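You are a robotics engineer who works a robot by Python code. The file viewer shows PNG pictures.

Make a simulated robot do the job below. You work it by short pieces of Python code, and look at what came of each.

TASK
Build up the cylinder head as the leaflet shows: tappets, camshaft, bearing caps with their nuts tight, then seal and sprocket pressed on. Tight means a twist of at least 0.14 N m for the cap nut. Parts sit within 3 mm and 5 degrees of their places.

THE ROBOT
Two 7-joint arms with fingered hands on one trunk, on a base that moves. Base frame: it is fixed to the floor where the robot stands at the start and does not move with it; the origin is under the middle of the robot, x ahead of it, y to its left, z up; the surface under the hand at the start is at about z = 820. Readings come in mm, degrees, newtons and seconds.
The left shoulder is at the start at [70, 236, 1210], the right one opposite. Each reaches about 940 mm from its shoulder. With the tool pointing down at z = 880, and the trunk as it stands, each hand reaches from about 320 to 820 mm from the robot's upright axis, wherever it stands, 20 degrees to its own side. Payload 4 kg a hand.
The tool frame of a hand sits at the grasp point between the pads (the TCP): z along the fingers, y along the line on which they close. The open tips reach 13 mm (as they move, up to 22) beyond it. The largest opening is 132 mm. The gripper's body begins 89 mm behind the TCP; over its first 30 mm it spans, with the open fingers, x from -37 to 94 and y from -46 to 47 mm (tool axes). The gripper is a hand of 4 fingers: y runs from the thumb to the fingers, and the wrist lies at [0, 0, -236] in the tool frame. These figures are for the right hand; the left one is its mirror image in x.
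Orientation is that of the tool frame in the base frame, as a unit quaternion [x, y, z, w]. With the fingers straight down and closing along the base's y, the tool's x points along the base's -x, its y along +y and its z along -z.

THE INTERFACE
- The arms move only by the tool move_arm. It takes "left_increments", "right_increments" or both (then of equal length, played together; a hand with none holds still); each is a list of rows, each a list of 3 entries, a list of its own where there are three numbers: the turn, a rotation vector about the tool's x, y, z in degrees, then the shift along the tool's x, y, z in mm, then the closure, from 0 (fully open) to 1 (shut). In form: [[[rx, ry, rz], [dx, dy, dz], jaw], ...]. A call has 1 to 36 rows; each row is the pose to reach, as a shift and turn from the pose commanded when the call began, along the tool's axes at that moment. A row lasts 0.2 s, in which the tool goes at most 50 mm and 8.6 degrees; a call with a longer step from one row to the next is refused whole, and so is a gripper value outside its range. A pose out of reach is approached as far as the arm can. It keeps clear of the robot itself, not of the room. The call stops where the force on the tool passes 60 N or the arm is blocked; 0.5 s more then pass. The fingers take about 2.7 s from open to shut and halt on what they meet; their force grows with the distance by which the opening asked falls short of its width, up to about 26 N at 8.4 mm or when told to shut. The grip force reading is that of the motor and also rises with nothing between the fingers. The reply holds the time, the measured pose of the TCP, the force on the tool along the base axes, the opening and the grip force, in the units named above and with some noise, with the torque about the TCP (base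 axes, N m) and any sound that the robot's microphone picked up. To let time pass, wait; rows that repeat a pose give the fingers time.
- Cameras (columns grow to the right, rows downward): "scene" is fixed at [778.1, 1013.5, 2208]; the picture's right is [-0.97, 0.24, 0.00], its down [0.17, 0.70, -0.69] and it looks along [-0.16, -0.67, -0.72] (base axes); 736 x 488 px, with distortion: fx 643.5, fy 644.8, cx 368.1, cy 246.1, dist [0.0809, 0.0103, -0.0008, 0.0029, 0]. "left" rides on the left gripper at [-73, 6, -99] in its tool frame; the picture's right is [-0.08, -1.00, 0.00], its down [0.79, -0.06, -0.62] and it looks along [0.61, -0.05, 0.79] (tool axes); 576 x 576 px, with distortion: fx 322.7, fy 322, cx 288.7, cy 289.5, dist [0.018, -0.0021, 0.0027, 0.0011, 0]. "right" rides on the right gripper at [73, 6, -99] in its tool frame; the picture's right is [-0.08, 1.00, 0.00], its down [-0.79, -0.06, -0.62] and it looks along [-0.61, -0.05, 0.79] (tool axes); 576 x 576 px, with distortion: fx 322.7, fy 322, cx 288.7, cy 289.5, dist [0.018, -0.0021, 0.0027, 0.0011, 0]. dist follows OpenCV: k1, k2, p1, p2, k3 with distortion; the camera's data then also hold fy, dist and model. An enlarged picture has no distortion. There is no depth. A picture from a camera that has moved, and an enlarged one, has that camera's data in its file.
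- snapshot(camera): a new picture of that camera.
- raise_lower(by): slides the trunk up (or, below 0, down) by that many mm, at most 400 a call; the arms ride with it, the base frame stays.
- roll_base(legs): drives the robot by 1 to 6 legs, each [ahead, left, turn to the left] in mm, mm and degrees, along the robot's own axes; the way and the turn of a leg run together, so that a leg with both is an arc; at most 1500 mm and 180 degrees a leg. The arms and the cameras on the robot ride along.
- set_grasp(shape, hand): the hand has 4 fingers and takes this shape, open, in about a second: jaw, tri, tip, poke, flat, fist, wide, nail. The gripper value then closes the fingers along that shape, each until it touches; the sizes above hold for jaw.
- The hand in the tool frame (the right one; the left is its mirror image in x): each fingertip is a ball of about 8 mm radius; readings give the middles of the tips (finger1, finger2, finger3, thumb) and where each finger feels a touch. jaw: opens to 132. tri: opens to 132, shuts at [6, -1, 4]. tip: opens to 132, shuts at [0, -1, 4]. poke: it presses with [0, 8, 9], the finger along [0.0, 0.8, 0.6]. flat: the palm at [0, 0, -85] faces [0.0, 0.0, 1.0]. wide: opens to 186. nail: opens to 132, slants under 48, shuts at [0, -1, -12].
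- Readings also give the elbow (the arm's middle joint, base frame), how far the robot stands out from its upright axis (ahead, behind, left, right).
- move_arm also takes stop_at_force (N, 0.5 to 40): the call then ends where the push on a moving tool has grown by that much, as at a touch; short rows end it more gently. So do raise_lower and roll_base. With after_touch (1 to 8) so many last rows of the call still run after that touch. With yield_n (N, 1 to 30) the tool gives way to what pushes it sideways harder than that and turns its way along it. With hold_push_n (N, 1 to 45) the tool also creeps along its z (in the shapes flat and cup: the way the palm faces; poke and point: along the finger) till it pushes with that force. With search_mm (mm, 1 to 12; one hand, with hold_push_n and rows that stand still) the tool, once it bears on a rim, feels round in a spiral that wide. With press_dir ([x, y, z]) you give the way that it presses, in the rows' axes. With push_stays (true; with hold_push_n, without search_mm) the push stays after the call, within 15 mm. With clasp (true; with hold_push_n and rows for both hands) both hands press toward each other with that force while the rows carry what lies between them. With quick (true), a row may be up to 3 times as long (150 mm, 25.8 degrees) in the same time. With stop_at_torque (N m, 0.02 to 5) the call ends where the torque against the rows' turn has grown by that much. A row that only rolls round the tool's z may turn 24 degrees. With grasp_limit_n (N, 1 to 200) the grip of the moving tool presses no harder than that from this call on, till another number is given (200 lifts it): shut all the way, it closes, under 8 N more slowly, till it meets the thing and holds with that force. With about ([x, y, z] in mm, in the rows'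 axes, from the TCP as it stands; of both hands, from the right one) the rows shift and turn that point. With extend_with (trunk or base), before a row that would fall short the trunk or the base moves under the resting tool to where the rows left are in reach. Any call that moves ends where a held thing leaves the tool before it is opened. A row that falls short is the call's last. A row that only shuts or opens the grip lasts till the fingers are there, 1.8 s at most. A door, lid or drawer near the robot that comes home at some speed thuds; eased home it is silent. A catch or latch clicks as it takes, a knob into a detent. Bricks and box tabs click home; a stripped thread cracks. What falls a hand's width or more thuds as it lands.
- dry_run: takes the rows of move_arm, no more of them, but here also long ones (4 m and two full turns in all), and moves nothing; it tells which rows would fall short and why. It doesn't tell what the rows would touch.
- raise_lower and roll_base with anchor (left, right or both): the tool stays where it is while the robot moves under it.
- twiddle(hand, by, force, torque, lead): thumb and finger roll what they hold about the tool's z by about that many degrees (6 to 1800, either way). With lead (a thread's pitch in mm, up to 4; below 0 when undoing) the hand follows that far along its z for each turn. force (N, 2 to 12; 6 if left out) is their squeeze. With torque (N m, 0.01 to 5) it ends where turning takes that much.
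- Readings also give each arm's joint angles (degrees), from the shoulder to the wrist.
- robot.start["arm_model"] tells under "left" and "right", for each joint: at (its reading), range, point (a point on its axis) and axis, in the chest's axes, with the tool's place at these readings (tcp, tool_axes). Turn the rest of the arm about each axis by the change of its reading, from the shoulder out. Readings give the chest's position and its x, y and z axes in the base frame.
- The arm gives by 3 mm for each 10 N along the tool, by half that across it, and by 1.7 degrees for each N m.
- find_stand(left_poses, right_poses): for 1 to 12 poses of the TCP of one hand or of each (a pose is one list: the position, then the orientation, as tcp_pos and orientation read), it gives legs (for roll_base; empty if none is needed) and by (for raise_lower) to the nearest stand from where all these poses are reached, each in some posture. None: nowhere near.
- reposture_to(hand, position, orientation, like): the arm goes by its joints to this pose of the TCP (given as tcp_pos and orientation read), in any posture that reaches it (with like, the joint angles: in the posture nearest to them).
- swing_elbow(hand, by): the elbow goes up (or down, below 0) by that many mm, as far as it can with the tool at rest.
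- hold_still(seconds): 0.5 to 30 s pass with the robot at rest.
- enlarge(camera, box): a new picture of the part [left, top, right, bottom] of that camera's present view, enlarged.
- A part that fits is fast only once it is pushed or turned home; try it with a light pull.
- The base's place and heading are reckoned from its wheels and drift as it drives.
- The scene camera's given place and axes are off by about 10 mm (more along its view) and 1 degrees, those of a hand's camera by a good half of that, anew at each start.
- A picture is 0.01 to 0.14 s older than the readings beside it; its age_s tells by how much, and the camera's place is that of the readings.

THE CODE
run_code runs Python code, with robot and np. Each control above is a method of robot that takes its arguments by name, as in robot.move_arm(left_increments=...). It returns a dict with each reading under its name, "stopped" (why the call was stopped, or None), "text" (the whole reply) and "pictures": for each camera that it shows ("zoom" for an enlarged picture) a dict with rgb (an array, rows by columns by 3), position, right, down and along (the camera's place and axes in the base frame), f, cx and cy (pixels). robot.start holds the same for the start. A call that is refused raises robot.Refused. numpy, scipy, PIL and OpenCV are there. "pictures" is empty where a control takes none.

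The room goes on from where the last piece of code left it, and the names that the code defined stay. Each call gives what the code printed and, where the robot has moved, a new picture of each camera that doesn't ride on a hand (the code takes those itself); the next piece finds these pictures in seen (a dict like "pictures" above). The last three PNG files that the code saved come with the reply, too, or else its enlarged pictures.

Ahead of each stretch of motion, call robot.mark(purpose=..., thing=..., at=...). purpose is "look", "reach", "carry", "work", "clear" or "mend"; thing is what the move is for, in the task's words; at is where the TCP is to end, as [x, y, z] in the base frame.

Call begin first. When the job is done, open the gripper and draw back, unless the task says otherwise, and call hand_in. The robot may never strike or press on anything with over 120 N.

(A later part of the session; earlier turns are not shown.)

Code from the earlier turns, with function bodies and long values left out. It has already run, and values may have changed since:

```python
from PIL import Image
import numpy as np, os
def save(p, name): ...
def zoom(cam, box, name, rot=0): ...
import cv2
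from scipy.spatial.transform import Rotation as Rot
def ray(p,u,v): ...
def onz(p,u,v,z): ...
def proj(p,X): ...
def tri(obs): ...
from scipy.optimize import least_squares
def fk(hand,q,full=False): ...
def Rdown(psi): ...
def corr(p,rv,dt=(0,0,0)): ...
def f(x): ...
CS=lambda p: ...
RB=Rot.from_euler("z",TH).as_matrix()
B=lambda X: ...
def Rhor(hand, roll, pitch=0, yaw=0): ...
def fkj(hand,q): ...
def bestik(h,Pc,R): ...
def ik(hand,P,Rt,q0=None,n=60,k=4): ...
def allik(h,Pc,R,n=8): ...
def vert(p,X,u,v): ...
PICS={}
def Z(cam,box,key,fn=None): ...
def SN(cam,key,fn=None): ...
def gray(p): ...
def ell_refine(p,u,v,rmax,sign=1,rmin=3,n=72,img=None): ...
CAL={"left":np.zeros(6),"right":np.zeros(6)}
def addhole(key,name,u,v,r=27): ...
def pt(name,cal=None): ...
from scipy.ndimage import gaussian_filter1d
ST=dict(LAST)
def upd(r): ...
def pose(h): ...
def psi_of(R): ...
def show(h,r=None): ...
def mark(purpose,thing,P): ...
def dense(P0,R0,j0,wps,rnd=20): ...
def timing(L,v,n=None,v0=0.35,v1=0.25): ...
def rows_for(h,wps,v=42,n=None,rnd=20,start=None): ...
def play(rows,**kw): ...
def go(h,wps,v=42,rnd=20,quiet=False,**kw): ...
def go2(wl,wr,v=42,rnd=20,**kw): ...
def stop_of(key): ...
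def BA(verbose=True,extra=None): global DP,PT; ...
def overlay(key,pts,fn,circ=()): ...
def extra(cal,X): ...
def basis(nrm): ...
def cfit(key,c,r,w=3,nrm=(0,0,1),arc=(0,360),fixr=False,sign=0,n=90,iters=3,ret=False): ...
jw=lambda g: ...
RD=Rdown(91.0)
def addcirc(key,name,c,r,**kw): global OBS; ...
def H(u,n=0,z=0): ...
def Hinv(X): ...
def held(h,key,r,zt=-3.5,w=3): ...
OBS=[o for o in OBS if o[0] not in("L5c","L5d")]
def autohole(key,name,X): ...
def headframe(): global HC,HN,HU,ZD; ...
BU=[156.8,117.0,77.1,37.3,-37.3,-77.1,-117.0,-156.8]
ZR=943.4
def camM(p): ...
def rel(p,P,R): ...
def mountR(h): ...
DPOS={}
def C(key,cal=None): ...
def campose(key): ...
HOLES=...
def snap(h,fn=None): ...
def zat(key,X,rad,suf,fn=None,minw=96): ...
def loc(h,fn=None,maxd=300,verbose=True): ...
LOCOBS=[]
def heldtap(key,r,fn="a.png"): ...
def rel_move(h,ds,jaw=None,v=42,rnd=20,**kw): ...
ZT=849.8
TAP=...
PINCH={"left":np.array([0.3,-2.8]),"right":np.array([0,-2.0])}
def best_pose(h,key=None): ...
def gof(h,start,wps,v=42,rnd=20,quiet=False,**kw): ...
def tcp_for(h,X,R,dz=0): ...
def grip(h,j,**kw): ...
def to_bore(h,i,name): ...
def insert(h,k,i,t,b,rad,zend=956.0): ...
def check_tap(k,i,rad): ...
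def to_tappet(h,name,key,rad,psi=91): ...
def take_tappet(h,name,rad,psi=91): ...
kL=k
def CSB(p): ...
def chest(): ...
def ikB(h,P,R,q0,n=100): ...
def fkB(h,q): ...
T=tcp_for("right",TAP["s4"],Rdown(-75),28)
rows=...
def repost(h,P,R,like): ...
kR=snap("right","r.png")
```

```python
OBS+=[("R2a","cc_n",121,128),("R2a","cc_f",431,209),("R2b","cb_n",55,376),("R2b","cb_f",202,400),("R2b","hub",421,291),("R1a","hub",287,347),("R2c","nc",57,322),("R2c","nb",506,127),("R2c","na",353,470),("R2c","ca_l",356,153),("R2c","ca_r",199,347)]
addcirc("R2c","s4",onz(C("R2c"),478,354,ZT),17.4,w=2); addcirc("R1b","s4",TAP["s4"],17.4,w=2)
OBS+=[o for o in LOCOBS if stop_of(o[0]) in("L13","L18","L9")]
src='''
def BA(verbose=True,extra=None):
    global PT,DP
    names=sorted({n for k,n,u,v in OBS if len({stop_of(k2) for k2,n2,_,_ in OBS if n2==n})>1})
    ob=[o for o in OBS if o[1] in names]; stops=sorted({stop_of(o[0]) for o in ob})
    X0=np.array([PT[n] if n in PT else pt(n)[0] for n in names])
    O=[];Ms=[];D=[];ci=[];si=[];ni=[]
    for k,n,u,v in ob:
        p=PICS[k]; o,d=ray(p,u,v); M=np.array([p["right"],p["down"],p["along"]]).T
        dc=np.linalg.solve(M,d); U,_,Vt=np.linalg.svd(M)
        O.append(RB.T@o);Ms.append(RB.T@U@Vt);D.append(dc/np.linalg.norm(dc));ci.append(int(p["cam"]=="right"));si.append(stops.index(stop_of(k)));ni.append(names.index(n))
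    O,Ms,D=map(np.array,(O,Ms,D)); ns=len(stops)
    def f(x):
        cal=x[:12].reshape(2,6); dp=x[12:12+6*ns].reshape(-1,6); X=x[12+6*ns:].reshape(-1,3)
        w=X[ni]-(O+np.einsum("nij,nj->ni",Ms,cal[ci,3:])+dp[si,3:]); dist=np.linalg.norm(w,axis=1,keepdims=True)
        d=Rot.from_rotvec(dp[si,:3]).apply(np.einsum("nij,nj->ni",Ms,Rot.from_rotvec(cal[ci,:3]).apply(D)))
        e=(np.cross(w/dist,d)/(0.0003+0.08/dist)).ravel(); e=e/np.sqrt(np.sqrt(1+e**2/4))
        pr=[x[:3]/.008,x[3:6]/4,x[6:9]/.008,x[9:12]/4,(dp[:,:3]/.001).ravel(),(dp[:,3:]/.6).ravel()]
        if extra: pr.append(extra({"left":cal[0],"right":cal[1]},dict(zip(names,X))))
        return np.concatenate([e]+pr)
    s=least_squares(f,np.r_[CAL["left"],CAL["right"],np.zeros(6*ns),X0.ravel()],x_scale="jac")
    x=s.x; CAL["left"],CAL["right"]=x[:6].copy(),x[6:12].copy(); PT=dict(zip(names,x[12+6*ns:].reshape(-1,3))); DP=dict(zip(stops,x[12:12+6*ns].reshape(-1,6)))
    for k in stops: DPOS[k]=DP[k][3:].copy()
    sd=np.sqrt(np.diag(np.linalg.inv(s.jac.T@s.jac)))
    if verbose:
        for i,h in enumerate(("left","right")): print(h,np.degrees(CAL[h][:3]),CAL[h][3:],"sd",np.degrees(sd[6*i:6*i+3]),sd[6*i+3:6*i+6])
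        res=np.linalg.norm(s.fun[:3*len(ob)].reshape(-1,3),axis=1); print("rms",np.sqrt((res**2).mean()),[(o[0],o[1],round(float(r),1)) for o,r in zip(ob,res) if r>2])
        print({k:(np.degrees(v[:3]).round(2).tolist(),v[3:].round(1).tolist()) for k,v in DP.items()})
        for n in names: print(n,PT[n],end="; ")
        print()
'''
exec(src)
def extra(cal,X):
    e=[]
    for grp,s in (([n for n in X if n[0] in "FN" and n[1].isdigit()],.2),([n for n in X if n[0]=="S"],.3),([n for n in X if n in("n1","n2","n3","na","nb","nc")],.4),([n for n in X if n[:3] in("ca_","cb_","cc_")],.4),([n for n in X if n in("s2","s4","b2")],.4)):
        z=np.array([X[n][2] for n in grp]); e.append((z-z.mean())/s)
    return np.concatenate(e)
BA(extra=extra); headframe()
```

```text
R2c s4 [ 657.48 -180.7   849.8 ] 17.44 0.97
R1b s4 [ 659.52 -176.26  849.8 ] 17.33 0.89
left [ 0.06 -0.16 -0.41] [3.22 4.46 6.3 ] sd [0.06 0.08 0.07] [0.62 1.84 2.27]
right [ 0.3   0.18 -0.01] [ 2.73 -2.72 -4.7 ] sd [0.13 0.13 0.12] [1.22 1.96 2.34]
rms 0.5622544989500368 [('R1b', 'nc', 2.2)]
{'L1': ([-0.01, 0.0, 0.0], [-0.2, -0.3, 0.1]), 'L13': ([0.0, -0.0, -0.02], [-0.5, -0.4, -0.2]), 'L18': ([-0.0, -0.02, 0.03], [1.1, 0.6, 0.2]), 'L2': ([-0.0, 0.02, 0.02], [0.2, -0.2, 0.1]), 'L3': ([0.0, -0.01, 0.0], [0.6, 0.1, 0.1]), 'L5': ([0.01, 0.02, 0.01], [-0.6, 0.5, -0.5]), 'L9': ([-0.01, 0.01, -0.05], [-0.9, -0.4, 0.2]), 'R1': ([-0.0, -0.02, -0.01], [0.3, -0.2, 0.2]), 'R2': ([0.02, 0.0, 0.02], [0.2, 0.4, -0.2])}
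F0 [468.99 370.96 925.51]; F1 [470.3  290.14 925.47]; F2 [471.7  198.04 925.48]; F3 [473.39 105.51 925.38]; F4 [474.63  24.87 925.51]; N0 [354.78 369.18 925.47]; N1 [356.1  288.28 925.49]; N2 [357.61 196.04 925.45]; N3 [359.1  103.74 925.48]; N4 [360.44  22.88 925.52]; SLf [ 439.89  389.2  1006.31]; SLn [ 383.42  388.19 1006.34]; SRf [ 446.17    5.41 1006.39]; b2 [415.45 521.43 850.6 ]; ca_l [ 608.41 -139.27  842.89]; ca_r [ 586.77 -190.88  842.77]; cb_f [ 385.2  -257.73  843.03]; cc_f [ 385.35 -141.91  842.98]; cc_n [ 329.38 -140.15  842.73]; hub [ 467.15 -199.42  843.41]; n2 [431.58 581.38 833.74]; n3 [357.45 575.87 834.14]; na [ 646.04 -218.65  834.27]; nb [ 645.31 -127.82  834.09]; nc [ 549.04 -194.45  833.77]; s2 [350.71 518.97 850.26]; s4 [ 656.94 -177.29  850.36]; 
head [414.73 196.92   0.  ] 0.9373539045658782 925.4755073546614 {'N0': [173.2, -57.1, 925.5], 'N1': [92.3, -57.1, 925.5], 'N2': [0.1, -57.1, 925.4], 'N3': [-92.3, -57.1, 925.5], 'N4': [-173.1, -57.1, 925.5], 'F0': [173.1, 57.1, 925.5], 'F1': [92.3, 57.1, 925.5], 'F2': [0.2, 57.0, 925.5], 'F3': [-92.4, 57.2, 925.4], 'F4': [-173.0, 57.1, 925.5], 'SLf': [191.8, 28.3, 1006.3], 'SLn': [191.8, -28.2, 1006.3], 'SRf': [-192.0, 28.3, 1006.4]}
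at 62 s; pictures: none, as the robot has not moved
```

```python
HOLES={k:(np.sign(u)*{173.2:173.1,92.3:92.3,0:0}[abs(u)],np.sign(n)*57.1) for k,(u,n) in HOLES.items()}
TAP["s4"]=np.r_[PT["s4"][:2],ZT]; Rg=Rdown(-78)
T=tcp_for("right",TAP["s4"],Rg,28)
r=gof("right",best_pose("right",kR),[((600,-165,985),Rg,jw(60)),(T+[-5,4,45],Rg,jw(46)),(T,Rg,jw(46))],rnd=30)
k=snap("right","r.png"); kk=zat(k,TAP["s4"],42,"t","a.png"); print(cfit(kk,TAP["s4"],17.5,w=4))
P,R=campose(k); tips=P+np.array(ST["right_fingertips"])@R.T; cp=C(k)["position"]
kk=zat(k,P,50,"f"); overlay(kk,[tips[1],tips[3],P],"b.png",[(tips[1],9,tips[1]-cp),(tips[3],9,tips[3]-cp)])
```

```text
right t 64.0 P [ 660.88 -178.05  878.6 ] psi -78.2 z [-0.001, -0.004, -1.0] F [ 0.07 -0.21 -0.8 ] T [0.02 0.02 0.02] gap 45.4 grip 0.0 stopped: None
   tips [[22.4, 100.5, -9.6], [-0.2, 24.8, 3.1], [-23.6, 99.8, -9.2], [-0.3, -35.7, 3.7]] q [92.3, 30.6, -126.4, 49.8, -62.6, 23.1, 103.2]
   > right joints allow a turn about the tool's z of: [90.0, -290.0]
(array([ 657.32, -176.68,  849.8 ]), np.float64(17.39631250907478), np.float64(0.9111111111111111))
at 64 s; pictures: scene, r.png, a.png, b.png
```

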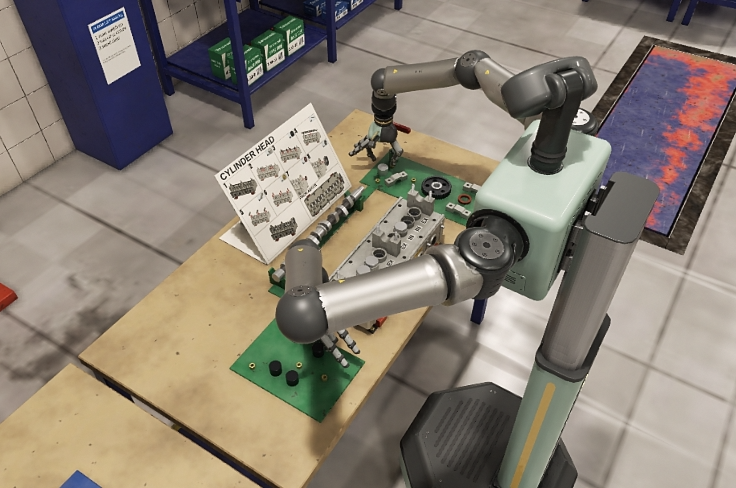

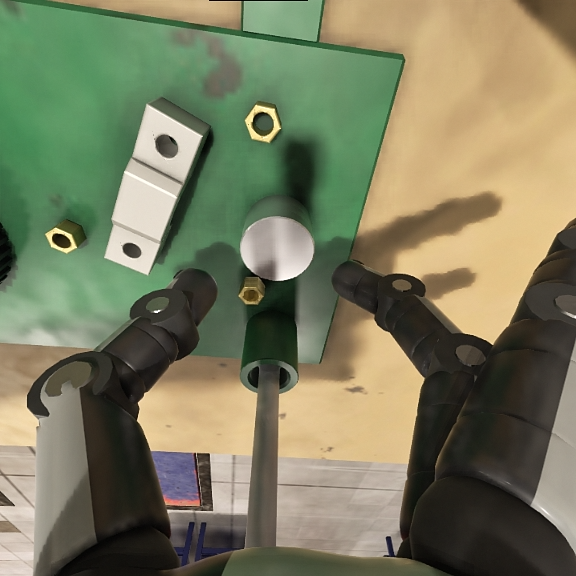

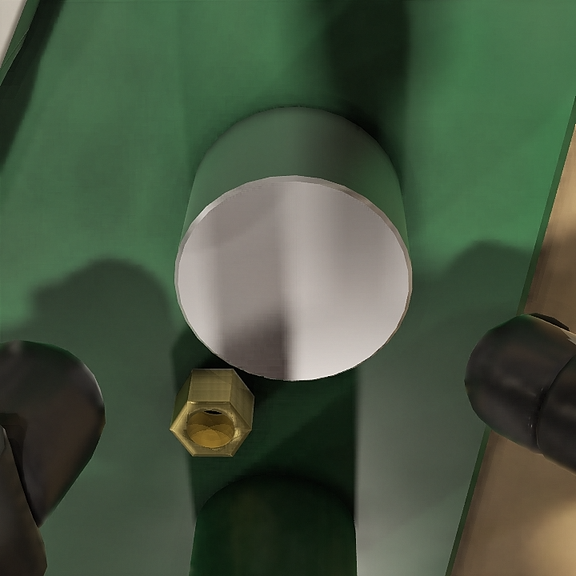

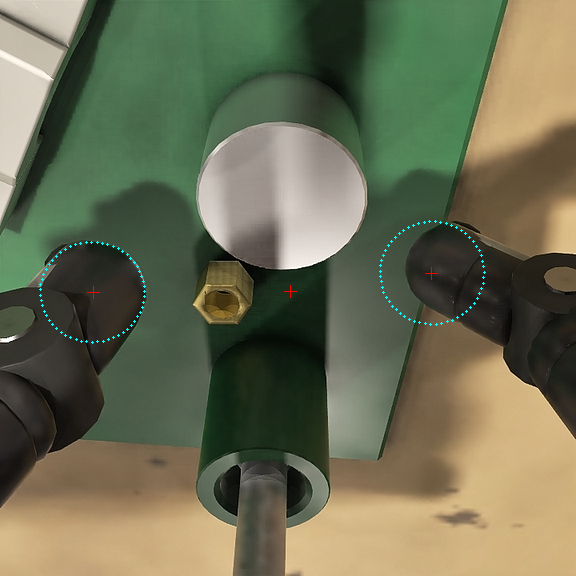

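```python
take_tappet("right","s4",17.5,-78)
k=snap("right","b.png"); heldtap(k,17.5)
```

```text
s4 [ 657.33 -176.7   849.8 ] 17.39 0.9
right t 67.5 P [ 659.53 -177.29  848.6 ] psi -78.1 z [-0.004, 0.001, -1.0] F [-0.15  0.7   0.9 ] T [ 0.03  0.04 -0.03] gap 31.0 grip 12.0 stopped: None
   tips [[22.6, 82.8, 2.6], [-0.8, 22.4, 4.9], [-23.2, 84.6, 0.9], [0.5, -24.7, 3.1]] q [88.2, 28.7, -126.4, 45.4, -60.4, 24.0, 102.4]
   > right_touch: [-, [0.1, 16.5, 5.3], -, [1.2, -18.8, 3.3]]
   > right joints allow a turn about the tool's z of: [100.0, -290.0]
top [-378.36  237.59  848.64] [17.13  0.79] bottom [-377.5   234.15  822.65] 0.38 in tool [-1.6  -0.55 -1.5 ] [-0.2  -3.69 24.5 ]
at 68 s; pictures: scene, b.png, a.png
```

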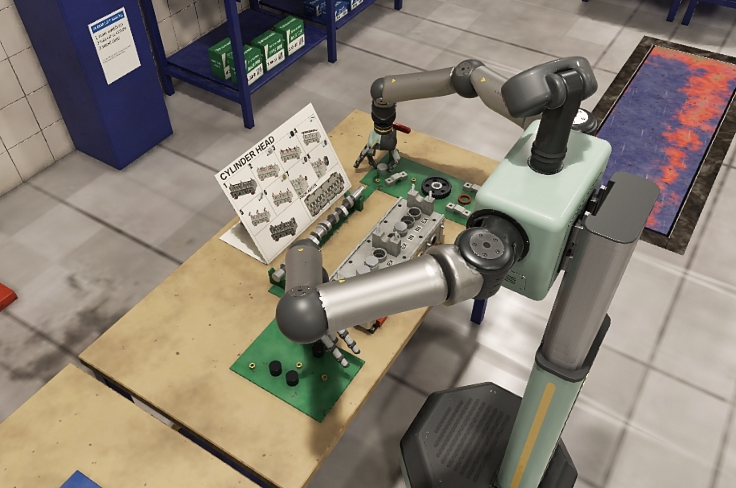

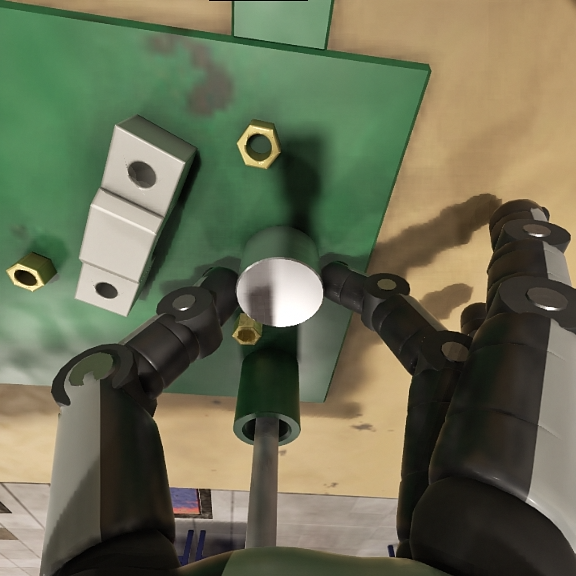

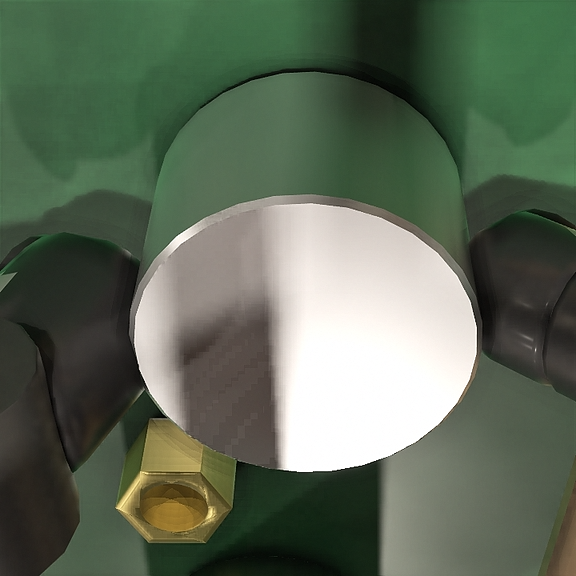

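```python
def heldtap(key,r,fn="a.png"):
    P,R=campose(key); h=PICS[key]["cam"]; k=zat(key,P+R@[0,-2,6],30,"t",fn); zt=-1.8
    t=cfit(k,P+R@np.r_[PINCH[h],zt],r,w=3.5,nrm=-R[:,2])
    o=C(k)["position"]-t[0]; a=np.degrees(np.arctan2(o[1],o[0]))
    b=cfit(k,t[0]+26*R[:,2],r,w=2.5,arc=(a-60,a+60),fixr=True,nrm=-R[:,2])
    print("top",Hinv(t[0]),np.round(t[1:],2),"bottom",Hinv(b[0]),np.round(b[2],2),"in tool",R.T@(t[0]-P),R.T@(b[0]-P)); return t[0],b[0]
PINCH["right"]=np.array([-1.0,-0.7])
heldtap(k,17.5)
Rp=Rdown(-68); T=tcp_for("right",H(BU[6]),Rp,ZR+24.5+9); P,R=best_pose("right",k)
mark("carry","silver tappet",T-[0,0,20])
rows=rows_for("right",[(P+[-3,8,60],R,1),((540,-70,1050),Rp,1),((T[0]+8,T[1]-22,1052),Rp,1),(T+[0,0,35],Rp,1),(T,Rp,1)],rnd=30,start=(P,R))
print(robot.dry_run(right_increments=rows)["text"])
r=play({"right":rows}); show("right",r)
k=loc("right","r.png"); t,b=heldtap(k,17.5)
```

```text
top [-378.13  237.58  848.94] [17.08  0.79] bottom [-378.26  237.52  822.94] 1.0 in tool [-1.36 -0.52 -1.8 ] [-1.58 -0.53 24.2 ]
every row is in reach
right fingertips at the last pose, as now bent (base frame): [[432.0, -255.0, 974.0], [367.0, -252.0, 971.0], [415.0, -298.0, 975.0], [324.0, -233.0, 973.0]]
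right t 71.8 P [415.78  79.56 976.8 ] psi -68.0 z [0.005, -0.007, -1.0] F [ 0.35 -0.07 -0.7 ] T [-0.02 -0.01  0.  ] gap 31.1 grip 11.7 stopped: None
   tips [[23.0, 77.6, 4.3], [-0.8, 22.4, 4.9], [-23.3, 77.7, 4.1], [0.5, -24.7, 3.1]] q [110.9, 30.1, -117.2, 124.5, -66.9, 5.5, 159.9]
   > right_touch: [-, [0.5, 17.1, 4.6], -, [1.1, -18.3, 2.7]]
   > right joints allow a turn about the tool's z of: [10.0, -340.0]
R6 holes ['N3', 'N4', 'F3', 'F4'] corr [-0.26 -0.26  1.62] res 0.80 TCP(head) [-115.81   -0.69  976.66] psi -68.0 z [0.005, -0.006, -1.0]
top [-117.     -0.51  978.47] [17.09  0.99] bottom [-117.37   -0.43  952.47] 1.0 in tool [-1.19 -0.26 -1.8 ] [-1.36 -0.38 24.2 ]
at 72 s; pictures: scene, r.png, a.png
```

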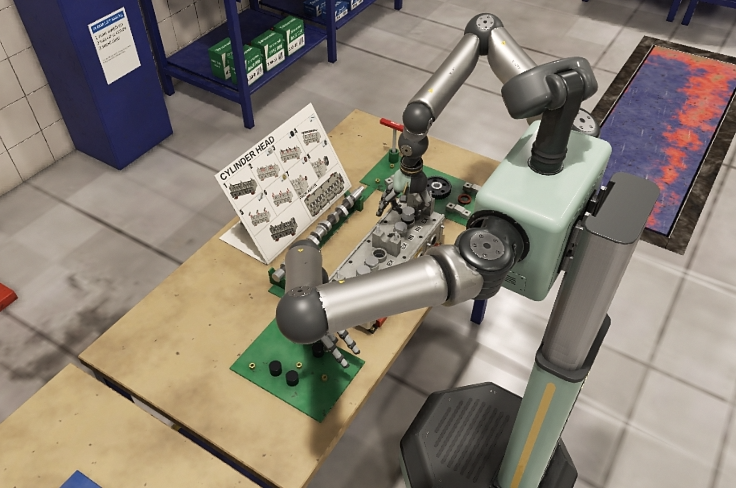

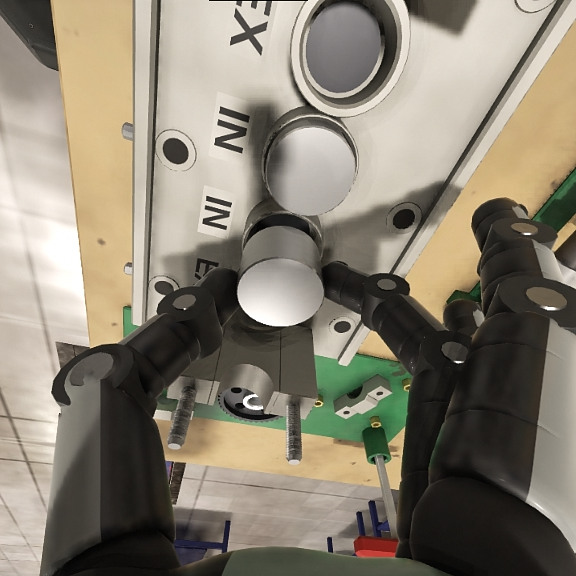

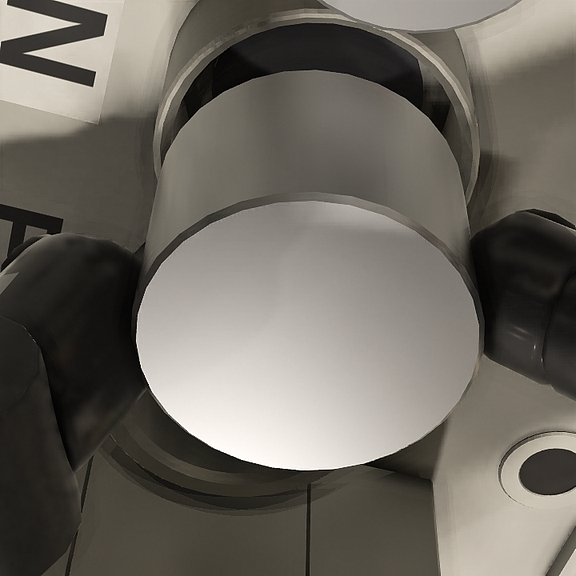

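```python
k=insert("right",k,6,t,b,17.5); kR=k
```

```text
R7 holes ['N3', 'F3'] corr [1.24 0.03 2.44] res 1.06 TCP(head) [-116.39    0.35  955.93] psi -68.0 z [0.004, -0.006, -1.0]
seated top [-116.95    0.16  951.48] 16.9 0.91
at 75 s; pictures: scene, a.png
```

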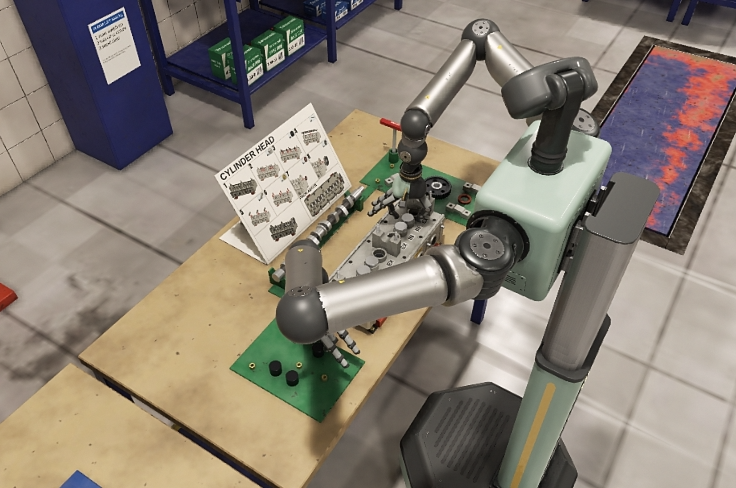

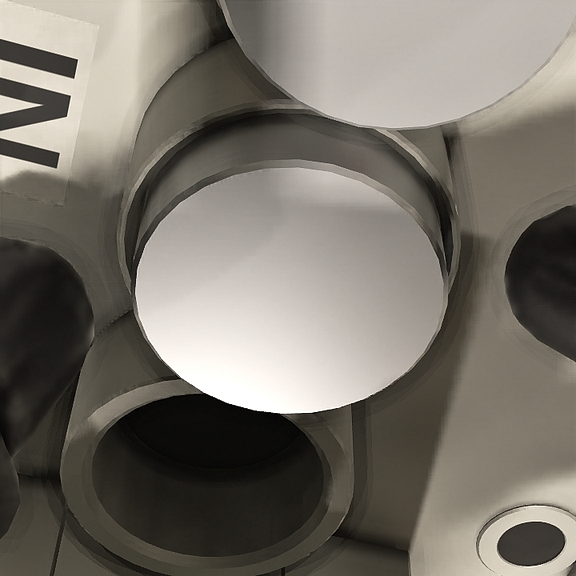

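```python
P,R=best_pose("right",kR)
mark("clear","tappet",(560,-130,1050))
rows=rows_for("right",[(P+[0,0,60],R,None),((430,60,1050),Rdown(-55),None),((500,-50,1055),Rdown(20),0.5),((560,-130,1050),Rdown(91),0.5)],rnd=30,start=(P,R))
print(len(rows),robot.dry_run(right_increments=rows)["text"])
r=play({"right":rows}); show("right",r)
mark("reach","black tappet",tcp_for("left",TAP["b2"],RD,-1))
take_tappet("left","b2",15.3)
P,R=pose("left"); T=tcp_for("left",H(BU[7],0,0),RD,ZR+24.5+9)
print(robot.dry_run(left_increments=rows_for("left",[((415,450,1050),RD,1),((T[0],T[1]+22,1052),RD,1),(T,RD,1),(T-[0,0,22],RD,1)]))["text"])
```

```text
26 every row is in reach
right fingertips at the last pose, as now bent (base frame): [[208.0, -437.0, 1061.0], [275.0, -471.0, 1044.0], [243.0, -407.0, 1058.0], [321.0, -516.0, 1045.0]]
right t 80.9 P [ 561.6  -130.87 1048.7 ] psi 91.3 z [-0.003, 0.003, -1.0] F [ 0.77  0.22 -0.1 ] T [0.03 0.04 0.01] gap 65.4 grip 0.0 stopped: None
   tips [[23.2, 102.6, -12.0], [0.1, 41.6, 4.7], [-22.8, 100.0, -8.8], [0.1, -42.6, 3.4]] q [125.2, 43.2, -134.9, 94.0, -69.0, 23.6, -45.4]
   > right joints allow a turn about the tool's z of: [220.0, -130.0]
b2 [415.73 520.31 849.8 ] 14.95 0.84
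left t 83.6 P [413.2  521.37 846.7 ] psi 90.9 z [-0.001, -0.002, -1.0] F [-1.06 -0.23  0.1 ] T [-0.04  0.03  0.01] gap 29.2 grip 12.2 stopped: None
   tips [[-23.2, 89.8, -1.5], [-0.2, 20.0, 3.8], [22.9, 93.7, -3.6], [0.0, -24.7, 1.9]] q [94.4, 58.3, -123.0, 115.6, -62.1, -10.1, -35.8]
   > left_touch: [-, [0.3, 14.4, 4.2], -, [0.2, -17.1, 3.0]]
   > left joints allow a turn about the tool's z of: [140.0, -210.0]
every row is in reach
left fingertips at the last pose, as now bent (base frame): [[270.0, -191.0, 957.0], [304.0, -257.0, 951.0], [235.0, -221.0, 960.0], [335.0, -288.0, 953.0]]
at 84 s; pictures: scene, 233_zoom.png
```

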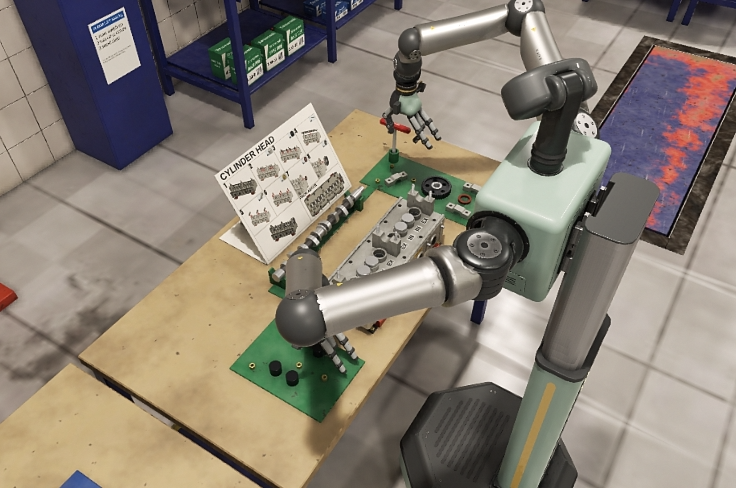

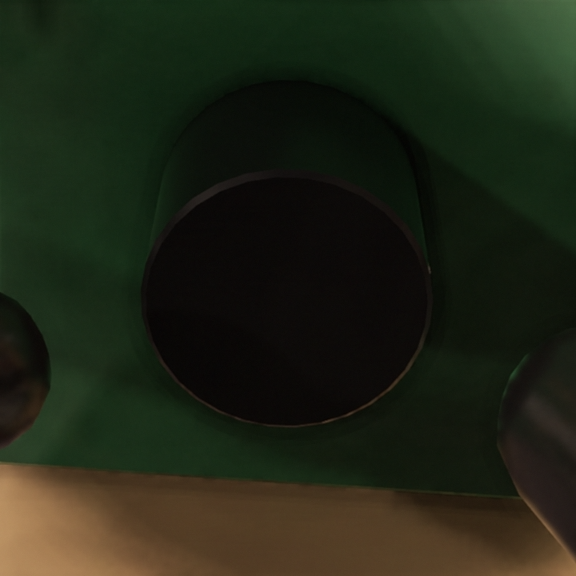

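```python
to_bore("left",7,"b2")
k=loc("left","l.png"); t,b=heldtap(k,15.5)
overlay(k+"t",[],"a.png",[(H(BU[7],0,ZR),19.9,(0,0,1)),(b,15.5,(0,0,1)),(t,15.5,(0,0,1))])
```

```text
left t 88.7 P [414.47  39.01 977.5 ] psi 91.1 z [0.004, 0.005, -1.0] F [-0.29  0.42 -0.6 ] T [-0.01  0.01  0.02] gap 28.8 grip 12.2 stopped: None
   tips [[-23.5, 87.8, 0.4], [0.0, 18.4, 4.7], [24.1, 78.1, 3.5], [0.1, -23.3, 2.9]] q [107.6, -17.7, -110.3, 84.5, -66.0, 18.6, 13.8]
   > left_touch: [-, [0.2, 13.6, 3.8], -, [-0.8, -15.8, 2.7]]
   > left joints allow a turn about the tool's z of: [80.0, -160.0]
L22 holes ['N3', 'N4', 'F3', 'F4'] corr [-0.88 -0.24  0.11] res 0.44 TCP(head) [-158.53   -2.26  977.81] psi 91.3 z [0.004, 0.005, -1.0]
top [-159.89    0.46  979.61] [15.28  0.73] bottom [-159.52    0.58  953.61] 0.98 in tool [ 1.36 -2.72 -1.8 ] [ 1.11 -2.73 24.2 ]
at 89 s; pictures: scene, l.png, a.png
```

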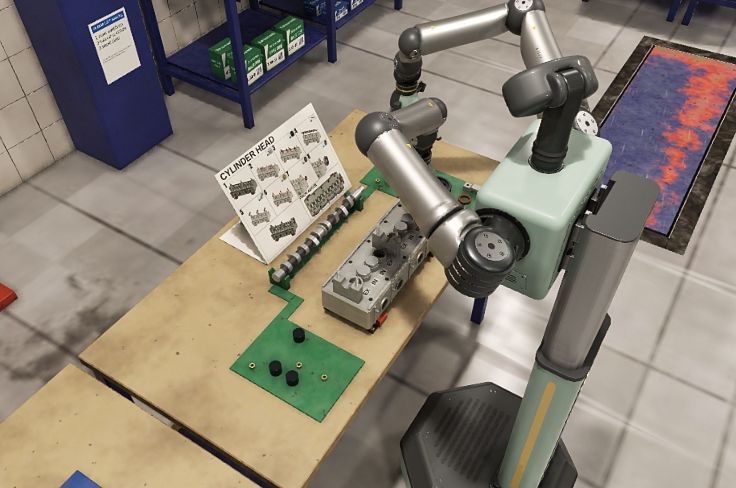

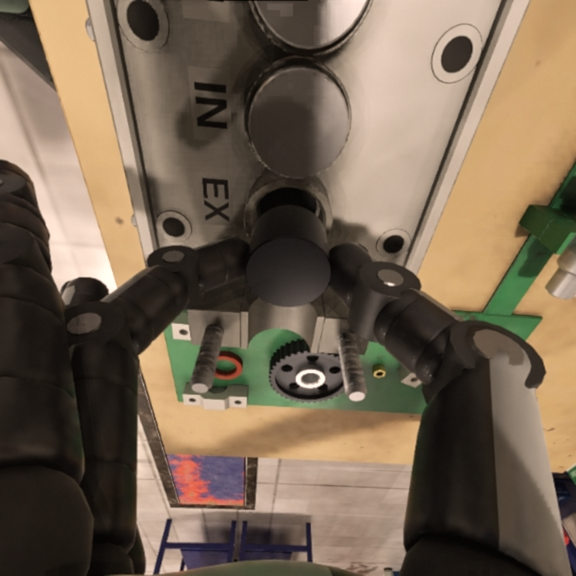

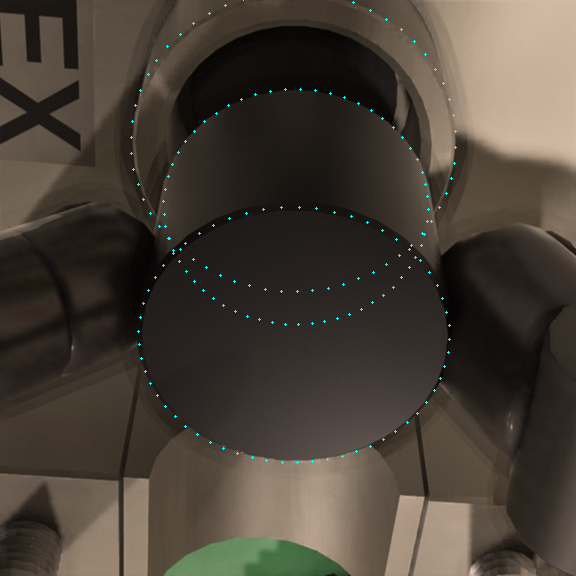

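```python
k=insert("left",k,7,t,b,15.5,zend=957.5)
```

```text
L23 holes ['N3', 'F3'] corr [-0.77 -0.8   0.27] res 0.23 TCP(head) [-157.19   -2.23  960.87] psi 91.2 z [0.005, 0.002, -1.0]
NOT IN
top [-160.75    0.24  962.68] [14.73  0.28] bottom [-158.21    0.47  936.68] 0.61 in tool [ 3.57 -2.47 -1.8 ] [ 1.07 -2.59 24.2 ]
at 90 s; pictures: scene, a.png
```

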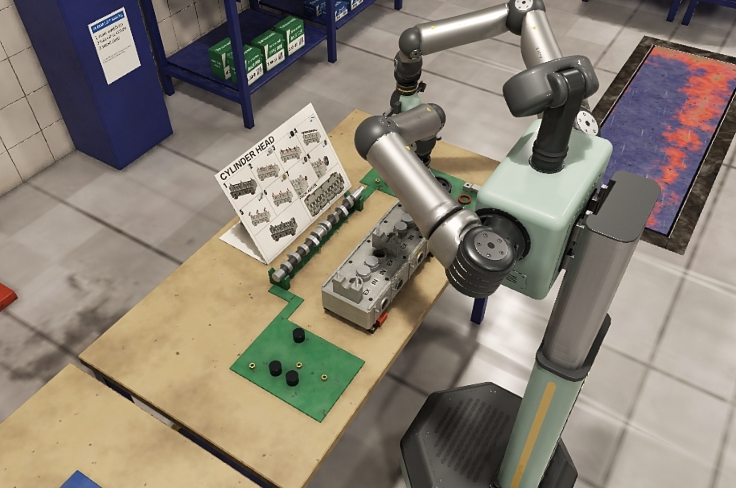

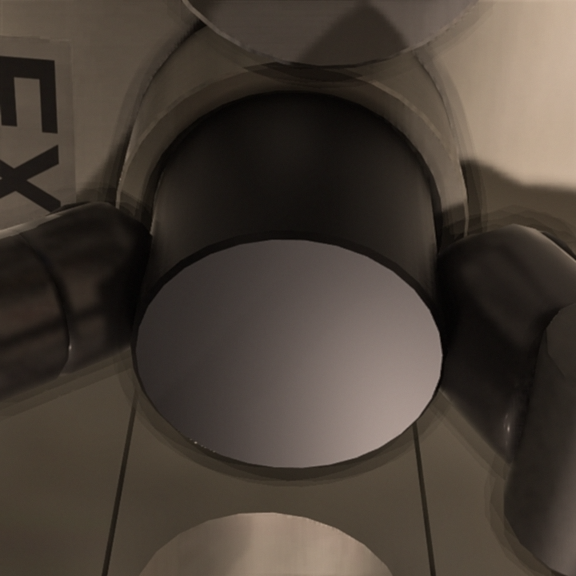

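```python
show("left")
k=loc("left","l.png"); kk=zat(k,campose(k)[0]+[0,0,-5],24,"u")
im=np.asarray(PICS[kk]["rgb"]).astype(np.float32); Image.fromarray(np.clip(255*(im/160)**0.6,0,255).astype(np.uint8)).save("a.png")
def circ3d(key,c,r,nrm,w=2.5,arc=(0,360),n=90,iters=4):
    """fit centre and tilt of a circle of known radius"""
    p=C(key); im=np.sqrt(cv2.GaussianBlur(np.asarray(PICS[key]["rgb"]).astype(np.float32),(0,0),1.0)+8); c=np.array(c,float); Hh,W=im.shape[:2]
    for it in range(iters):
        nrm,a,b=basis(nrm); rs=np.arange(r-w,r+w,0.04); E=[]
        for t in np.radians(np.linspace(arc[0],arc[1],n,endpoint=False)):
            d=np.cos(t)*a+np.sin(t)*b; uv=proj(p,c+np.outer(rs,d)).astype(np.float32)
            if uv.min()<1 or uv[:,0].max()>W-2 or uv[:,1].max()>Hh-2: continue
            pr=cv2.remap(im,uv[None,:,0].copy(),uv[None,:,1].copy(),cv2.INTER_LINEAR)[0]
            g=np.linalg.norm(np.gradient(gaussian_filter1d(pr,2,axis=0),axis=0),axis=1); E.append(ray(p,*uv[np.argmax(g)])[1])
        E=np.array(E); o=p["position"]
        def f(x):
            nn=nrm+x[3]*a+x[4]*b; nn=nn/np.linalg.norm(nn); cc=c+x[:3]
            X=o+E*(((cc-o)@nn)/(E@nn))[:,None]; return np.linalg.norm(X-cc,axis=1)-r
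        s=least_squares(f,np.zeros(5),loss="cauchy",f_scale=0.12); c=c+s.x[:3]; nrm=nrm+s.x[3]*a+s.x[4]*b; nrm/=np.linalg.norm(nrm); w=max(.7,w*.6)
    return c,nrm,(np.abs(s.fun)<.2).mean()
c,nr,q=circ3d(kk,H(-160.7,0.2,962),15.1,(0,-0.15,1)); print(Hinv(c),nr,q,Hinv(c-26*nr))
overlay(kk,[],"b.png",[(c,15.1,nr),(c-26*nr,15.5,nr),(H(BU[7],0,ZR),19.9,(0,0,1)),(H(BU[7],0,ZR),17.5,(0,0,1))])
```

```text
left t 90.4 P [414.66  40.5  960.6 ] psi 91.1 z [0.005, 0.002, -1.0] F [ 0.19 -3.11  6.6 ] T [0.01 0.01 0.  ] gap 29.1 grip 12.5 stopped: None
   tips [[-23.4, 83.3, 2.4], [-0.3, 20.4, 4.3], [24.1, 78.1, 3.5], [-0.2, -22.8, 1.9]] q [105.7, -17.8, -111.7, 84.2, -65.0, 17.0, 13.6]
L24 holes ['N3', 'F3'] corr [-0.77 -0.8   0.27] res 0.23 TCP(head) [-157.19   -2.23  960.87] psi 91.2 z [0.005, 0.002, -1.0]
[-159.06   -0.02  965.26] [-0.   -0.11  0.99] 0.9333333333333333 [-156.28    0.09  939.41]
at 90 s; pictures: l.png, a.png, b.png
```

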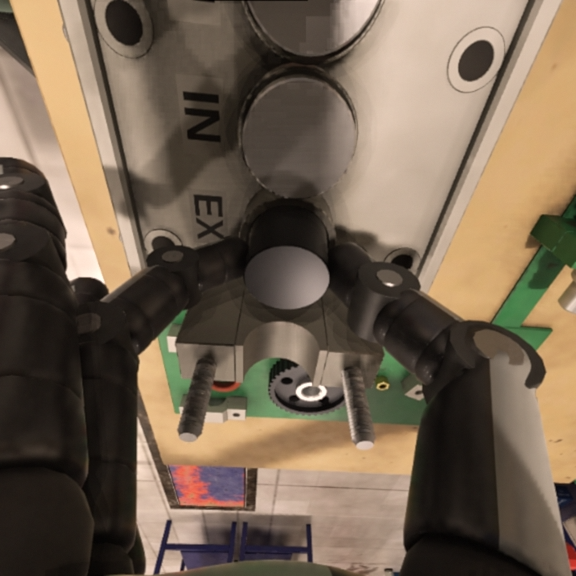

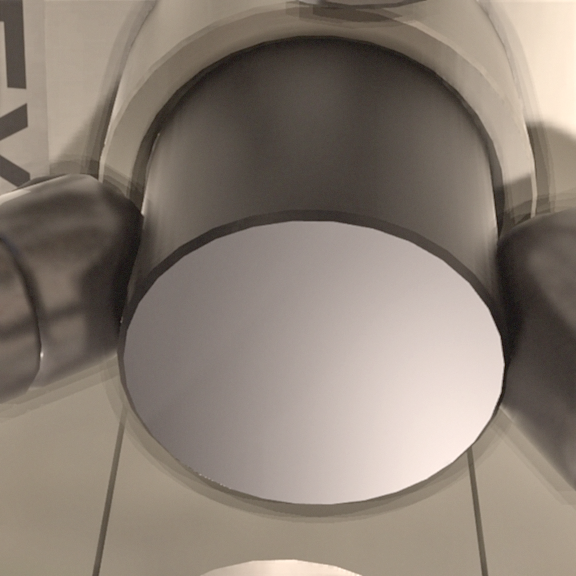

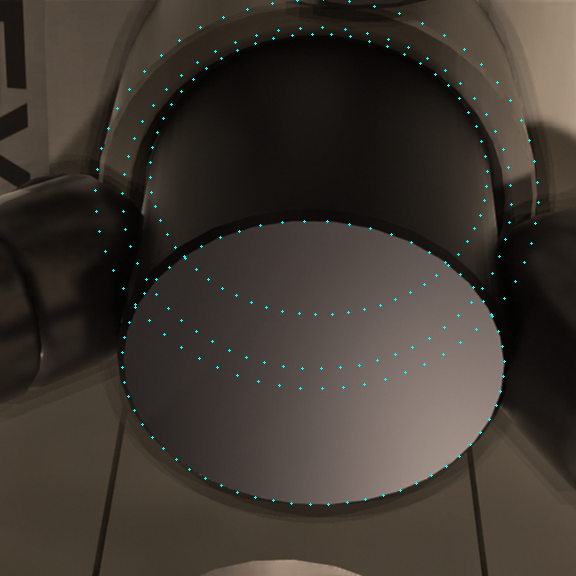

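```python
mark("mend","black tappet",H(-155,-2.2,957))
r=rel_move("left",[(0,1.2,2.5),(0,2.4,2.5),(0,2.4,0)],v=2.5,rnd=1,stop_at_force=8)
k=loc("left"); kk=zat(k,campose(k)[0]+[0,0,-5],24,"u","a.png")
c,nr,q=circ3d(kk,campose(k)[0]+[2.3,-1.4,3],15.1,(0,-0.05,1)); print(Hinv(c),nr,q,Hinv(c-26*nr))
```

```text
left t 91.9 P [414.47  44.04 959.4 ] psi 91.2 z [0.005, 0.002, -1.0] F [-0.11 -2.12  2.3 ] T [0.01 0.05 0.  ] gap 28.7 grip 11.9 stopped: None
   tips [[-23.4, 83.3, 2.4], [0.3, 19.0, 3.3], [24.1, 78.1, 3.5], [-0.2, -22.8, 1.9]] q [105.6, -17.3, -111.7, 85.0, -64.8, 16.6, 13.7]
   > left_touch: [-, [1.7, 13.8, 3.8], -, [0.4, -16.4, 3.0]]
   > left joints allow a turn about the tool's z of: [80.0, -160.0]
L25 holes ['N3', 'F3'] corr [-0.75 -0.15 -0.64] res 0.38 TCP(head) [-153.95   -2.47  959.37] psi 91.2 z [0.003, -0.001, -1.0]
[-148.16   -0.35  972.38] [ 0.14 -0.22  0.97] 0.43333333333333335 [-142.35   -3.83  947.28]
at 92 s; pictures: scene, a.png
```

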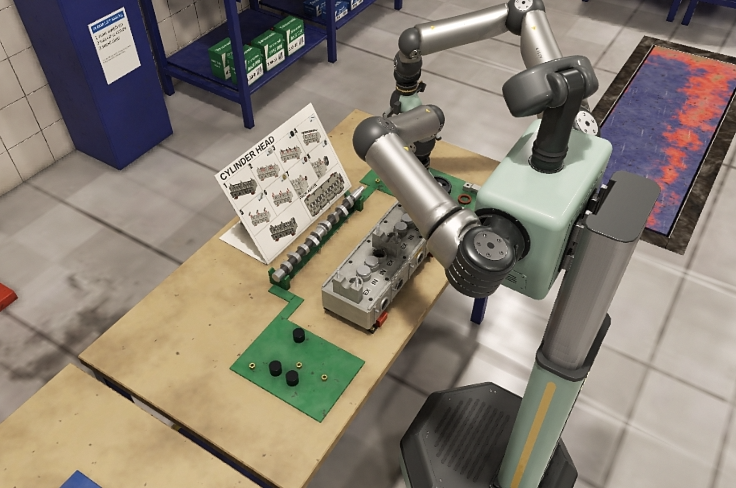

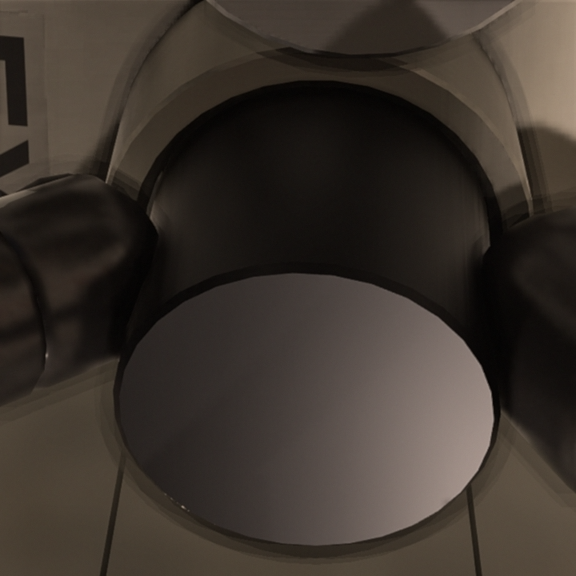

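```python
c,nr,q=circ3d(kk,H(-159,0,965),15.1,(0,-0.11,1),w=2); print(Hinv(c),nr,q,Hinv(c-26*nr))
overlay(kk,[],"b.png",[(c,15.1,nr),(c-26*nr,15.5,nr),(H(BU[7],0,ZR),19.9,(0,0,1)),(H(BU[7],0,ZR),17.5,(0,0,1))])
z=zoom("scene",[385,185,445,245],"c.png")
# bore mouth profile from the earlier clear picture
for key,i in(("L1a",0),("R1c",7),("L22t",7)):
    for rr in (16.0,17.3,18.5,19.9):
        try:
            c_,r_,q_=cfit(key,H(BU[i],0,ZR),rr,w=0.7,iters=2,arc=(0,360) if key!="L22t" else (20,160)); print(key,Hinv(c_),round(r_,2),round(q_,2))
        except Exception as e: print(e)
```

```text
[-159.61   -0.56  964.86] [-0.02 -0.11  0.99] 0.8666666666666667 [-156.87    0.14  939.01]
L1a [156.39   0.15 943.4 ] 16.13 0.66
L1a [157.24   0.02 943.4 ] 16.83 0.99
L1a [155.63   0.25 943.4 ] 18.45 0.56
L1a [157.33  -0.17 943.4 ] 19.85 0.74
R1c [-157.1     0.12  943.4 ] 16.48 0.59
R1c [-157.44    0.24  943.4 ] 16.78 0.68
R1c [-157.07    0.23  943.4 ] 19.1 0.68
R1c [-157.23    0.23  943.4 ] 19.24 0.69
L22t [-156.28    0.01  943.4 ] 15.49 0.91
L22t [-158.24    0.2   943.4 ] 17.56 0.64
L22t [-155.69    0.99  943.4 ] 17.96 0.75
L22t [-156.61    0.37  943.4 ] 19.48 0.72
at 92 s; pictures: b.png, c.png
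```

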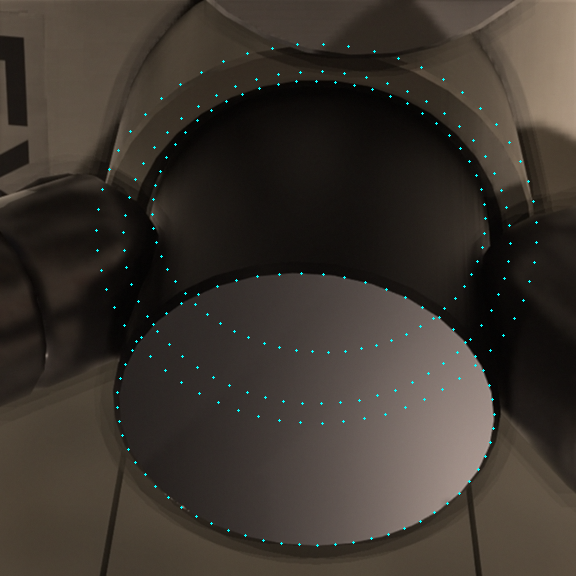

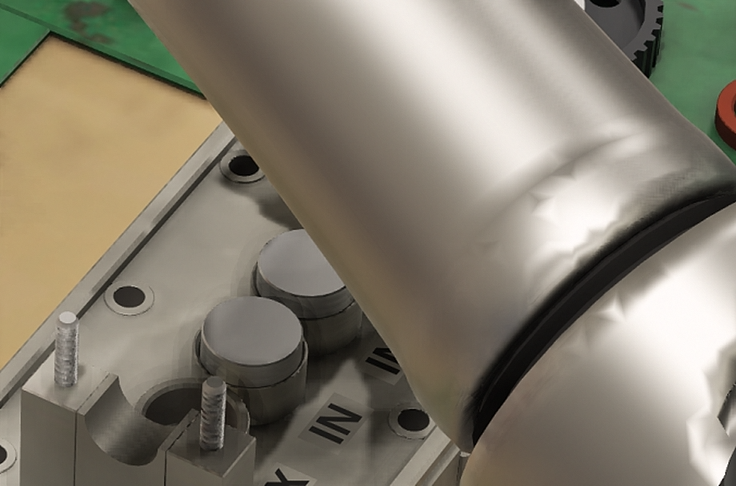

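```python
grip("left",jw(38))
k=loc("left"); kk=zat(k,c-[0,0,5],24,"u","a.png")
c,nr,q=circ3d(kk,c,15.1,nr,w=2); print(Hinv(c),nr,q,Hinv(c-26*nr))
```

```text
L26 holes ['N3', 'F3'] corr [-0.39 -1.53  0.07] res 0.31 TCP(head) [-153.02   -2.28  958.15] psi 91.3 z [0.004, 0.002, -1.0]
[-159.14   -1.26  964.2 ] [-0.11 -0.06  0.99] 0.5555555555555556 [-157.65    1.53  938.4 ]
at 93 s; pictures: scene, a.png
```

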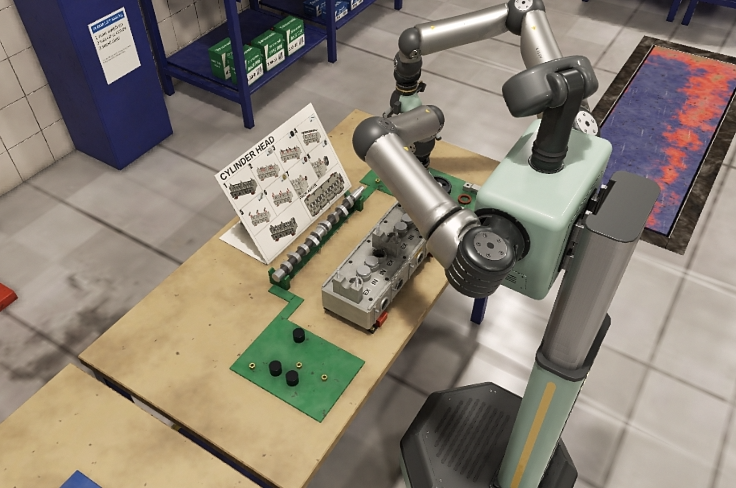

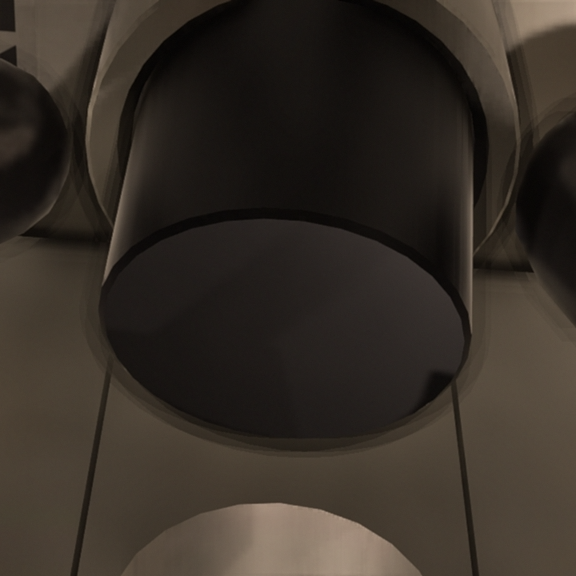

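```python
res=[]
for nx in(-.05,-.1):
  for ny in(-.1,-.16):
    c0=onz(C(kk),287,328,965); r_=circ3d(kk,c0,15.1,(nx,ny,1),w=1.5,iters=5); res.append(r_); print(Hinv(r_[0]),r_[1],r_[2],Hinv(r_[0]-26*r_[1]))
c,nr,q=max(res,key=lambda r:r[2])
overlay(kk,[],"b.png",[(c,15.1,nr),(c-26*nr,15.5,nr),(H(BU[7],0,ZR),19.9,(0,0,1)),(H(BU[7],0,ZR),17.5,(0,0,1))])
```

```text
[-159.65   -1.16  963.85] [-0.09 -0.07  0.99] 0.6 [-157.88    1.33  938.03]
[-159.44   -1.19  963.8 ] [-0.1  -0.05  0.99] 0.5888888888888889 [-158.14    1.35  937.96]
[-159.19   -1.25  964.15] [-0.11 -0.06  0.99] 0.5222222222222223 [-157.72    1.51  938.34]
[-160.76   -0.96  964.11] [-0.05 -0.23  0.97] 0.7888888888888889 [-154.79    0.5   938.85]
at 93 s; pictures: b.png
```

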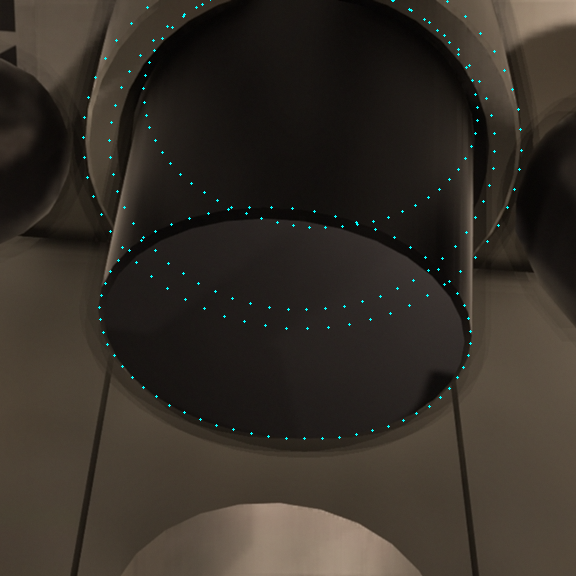

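```python
c0=onz(C(kk),287,328,964.3); c,nr,q=circ3d(kk,c0,14.85,(-.05,-.24,1),w=0.7,iters=4); print(Hinv(c),nr,q,Hinv(c-26*nr))
P,R=campose(k); G=c-6.0*nr   # pinch point on the axis
T=G-R@np.array([0.8,-2.7,4.0]); print(Hinv(T),Hinv(P))
r=gof("left",(P,R),[(T,R,None)],v=4)
r=grip("left",1.0,grasp_limit_n=14)
r=rel_move("left",[(0,-1,14)],v=6,stop_at_force=10)
k=loc("left"); kk=zat(k,campose(k)[0]+[0,0,-9],28,"u","a.png")
```

```text
[-159.57   -1.03  965.56] [-0.05 -0.23  0.97] 0.8111111111111111 [-153.6     0.38  940.29]
[-157.42   -3.43  963.72] [-153.02   -2.28  958.15]
left t 94.9 P [413.89  39.85 962.2 ] psi 91.3 z [0.003, 0.003, -1.0] F [-0.57  0.13 -0.2 ] T [ 0.03 -0.01 -0.03] gap 36.9 grip 0.0 stopped: None
   tips [[-22.8, 99.1, -8.8], [-0.2, 26.9, 6.1], [22.8, 102.3, -11.8], [-0.1, -28.1, 4.7]] q [105.9, -17.9, -111.3, 84.4, -65.3, 17.2, 13.8]
   > left joints allow a turn about the tool's z of: [70.0, -160.0]
left t 97.6 P [413.48  38.72 978.  ] psi 91.3 z [0.003, 0.003, -1.0] F [-0.07  0.21 -0.2 ] T [ 0.06  0.01 -0.01] gap 24.8 grip 13.9 stopped: None
   tips [[-22.7, 78.4, 4.6], [-0.7, 19.6, 5.4], [22.8, 78.9, 2.8], [-0.2, -23.1, 3.2]] q [107.3, -17.5, -110.0, 84.6, -66.3, 18.4, 13.7]
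   > left_touch: [-, [0.6, 14.2, 5.2], -, [0.5, -16.0, 3.5]]
   > left joints allow a turn about the tool's z of: [70.0, -160.0]
L27 holes ['N3', 'N4', 'F3', 'F4'] corr [-0.9  -1.98  0.05] res 0.49 TCP(head) [-158.49   -3.05  977.88] psi 91.3 z [0.004, 0.004, -1.0]
at 98 s; pictures: scene, a.png
```

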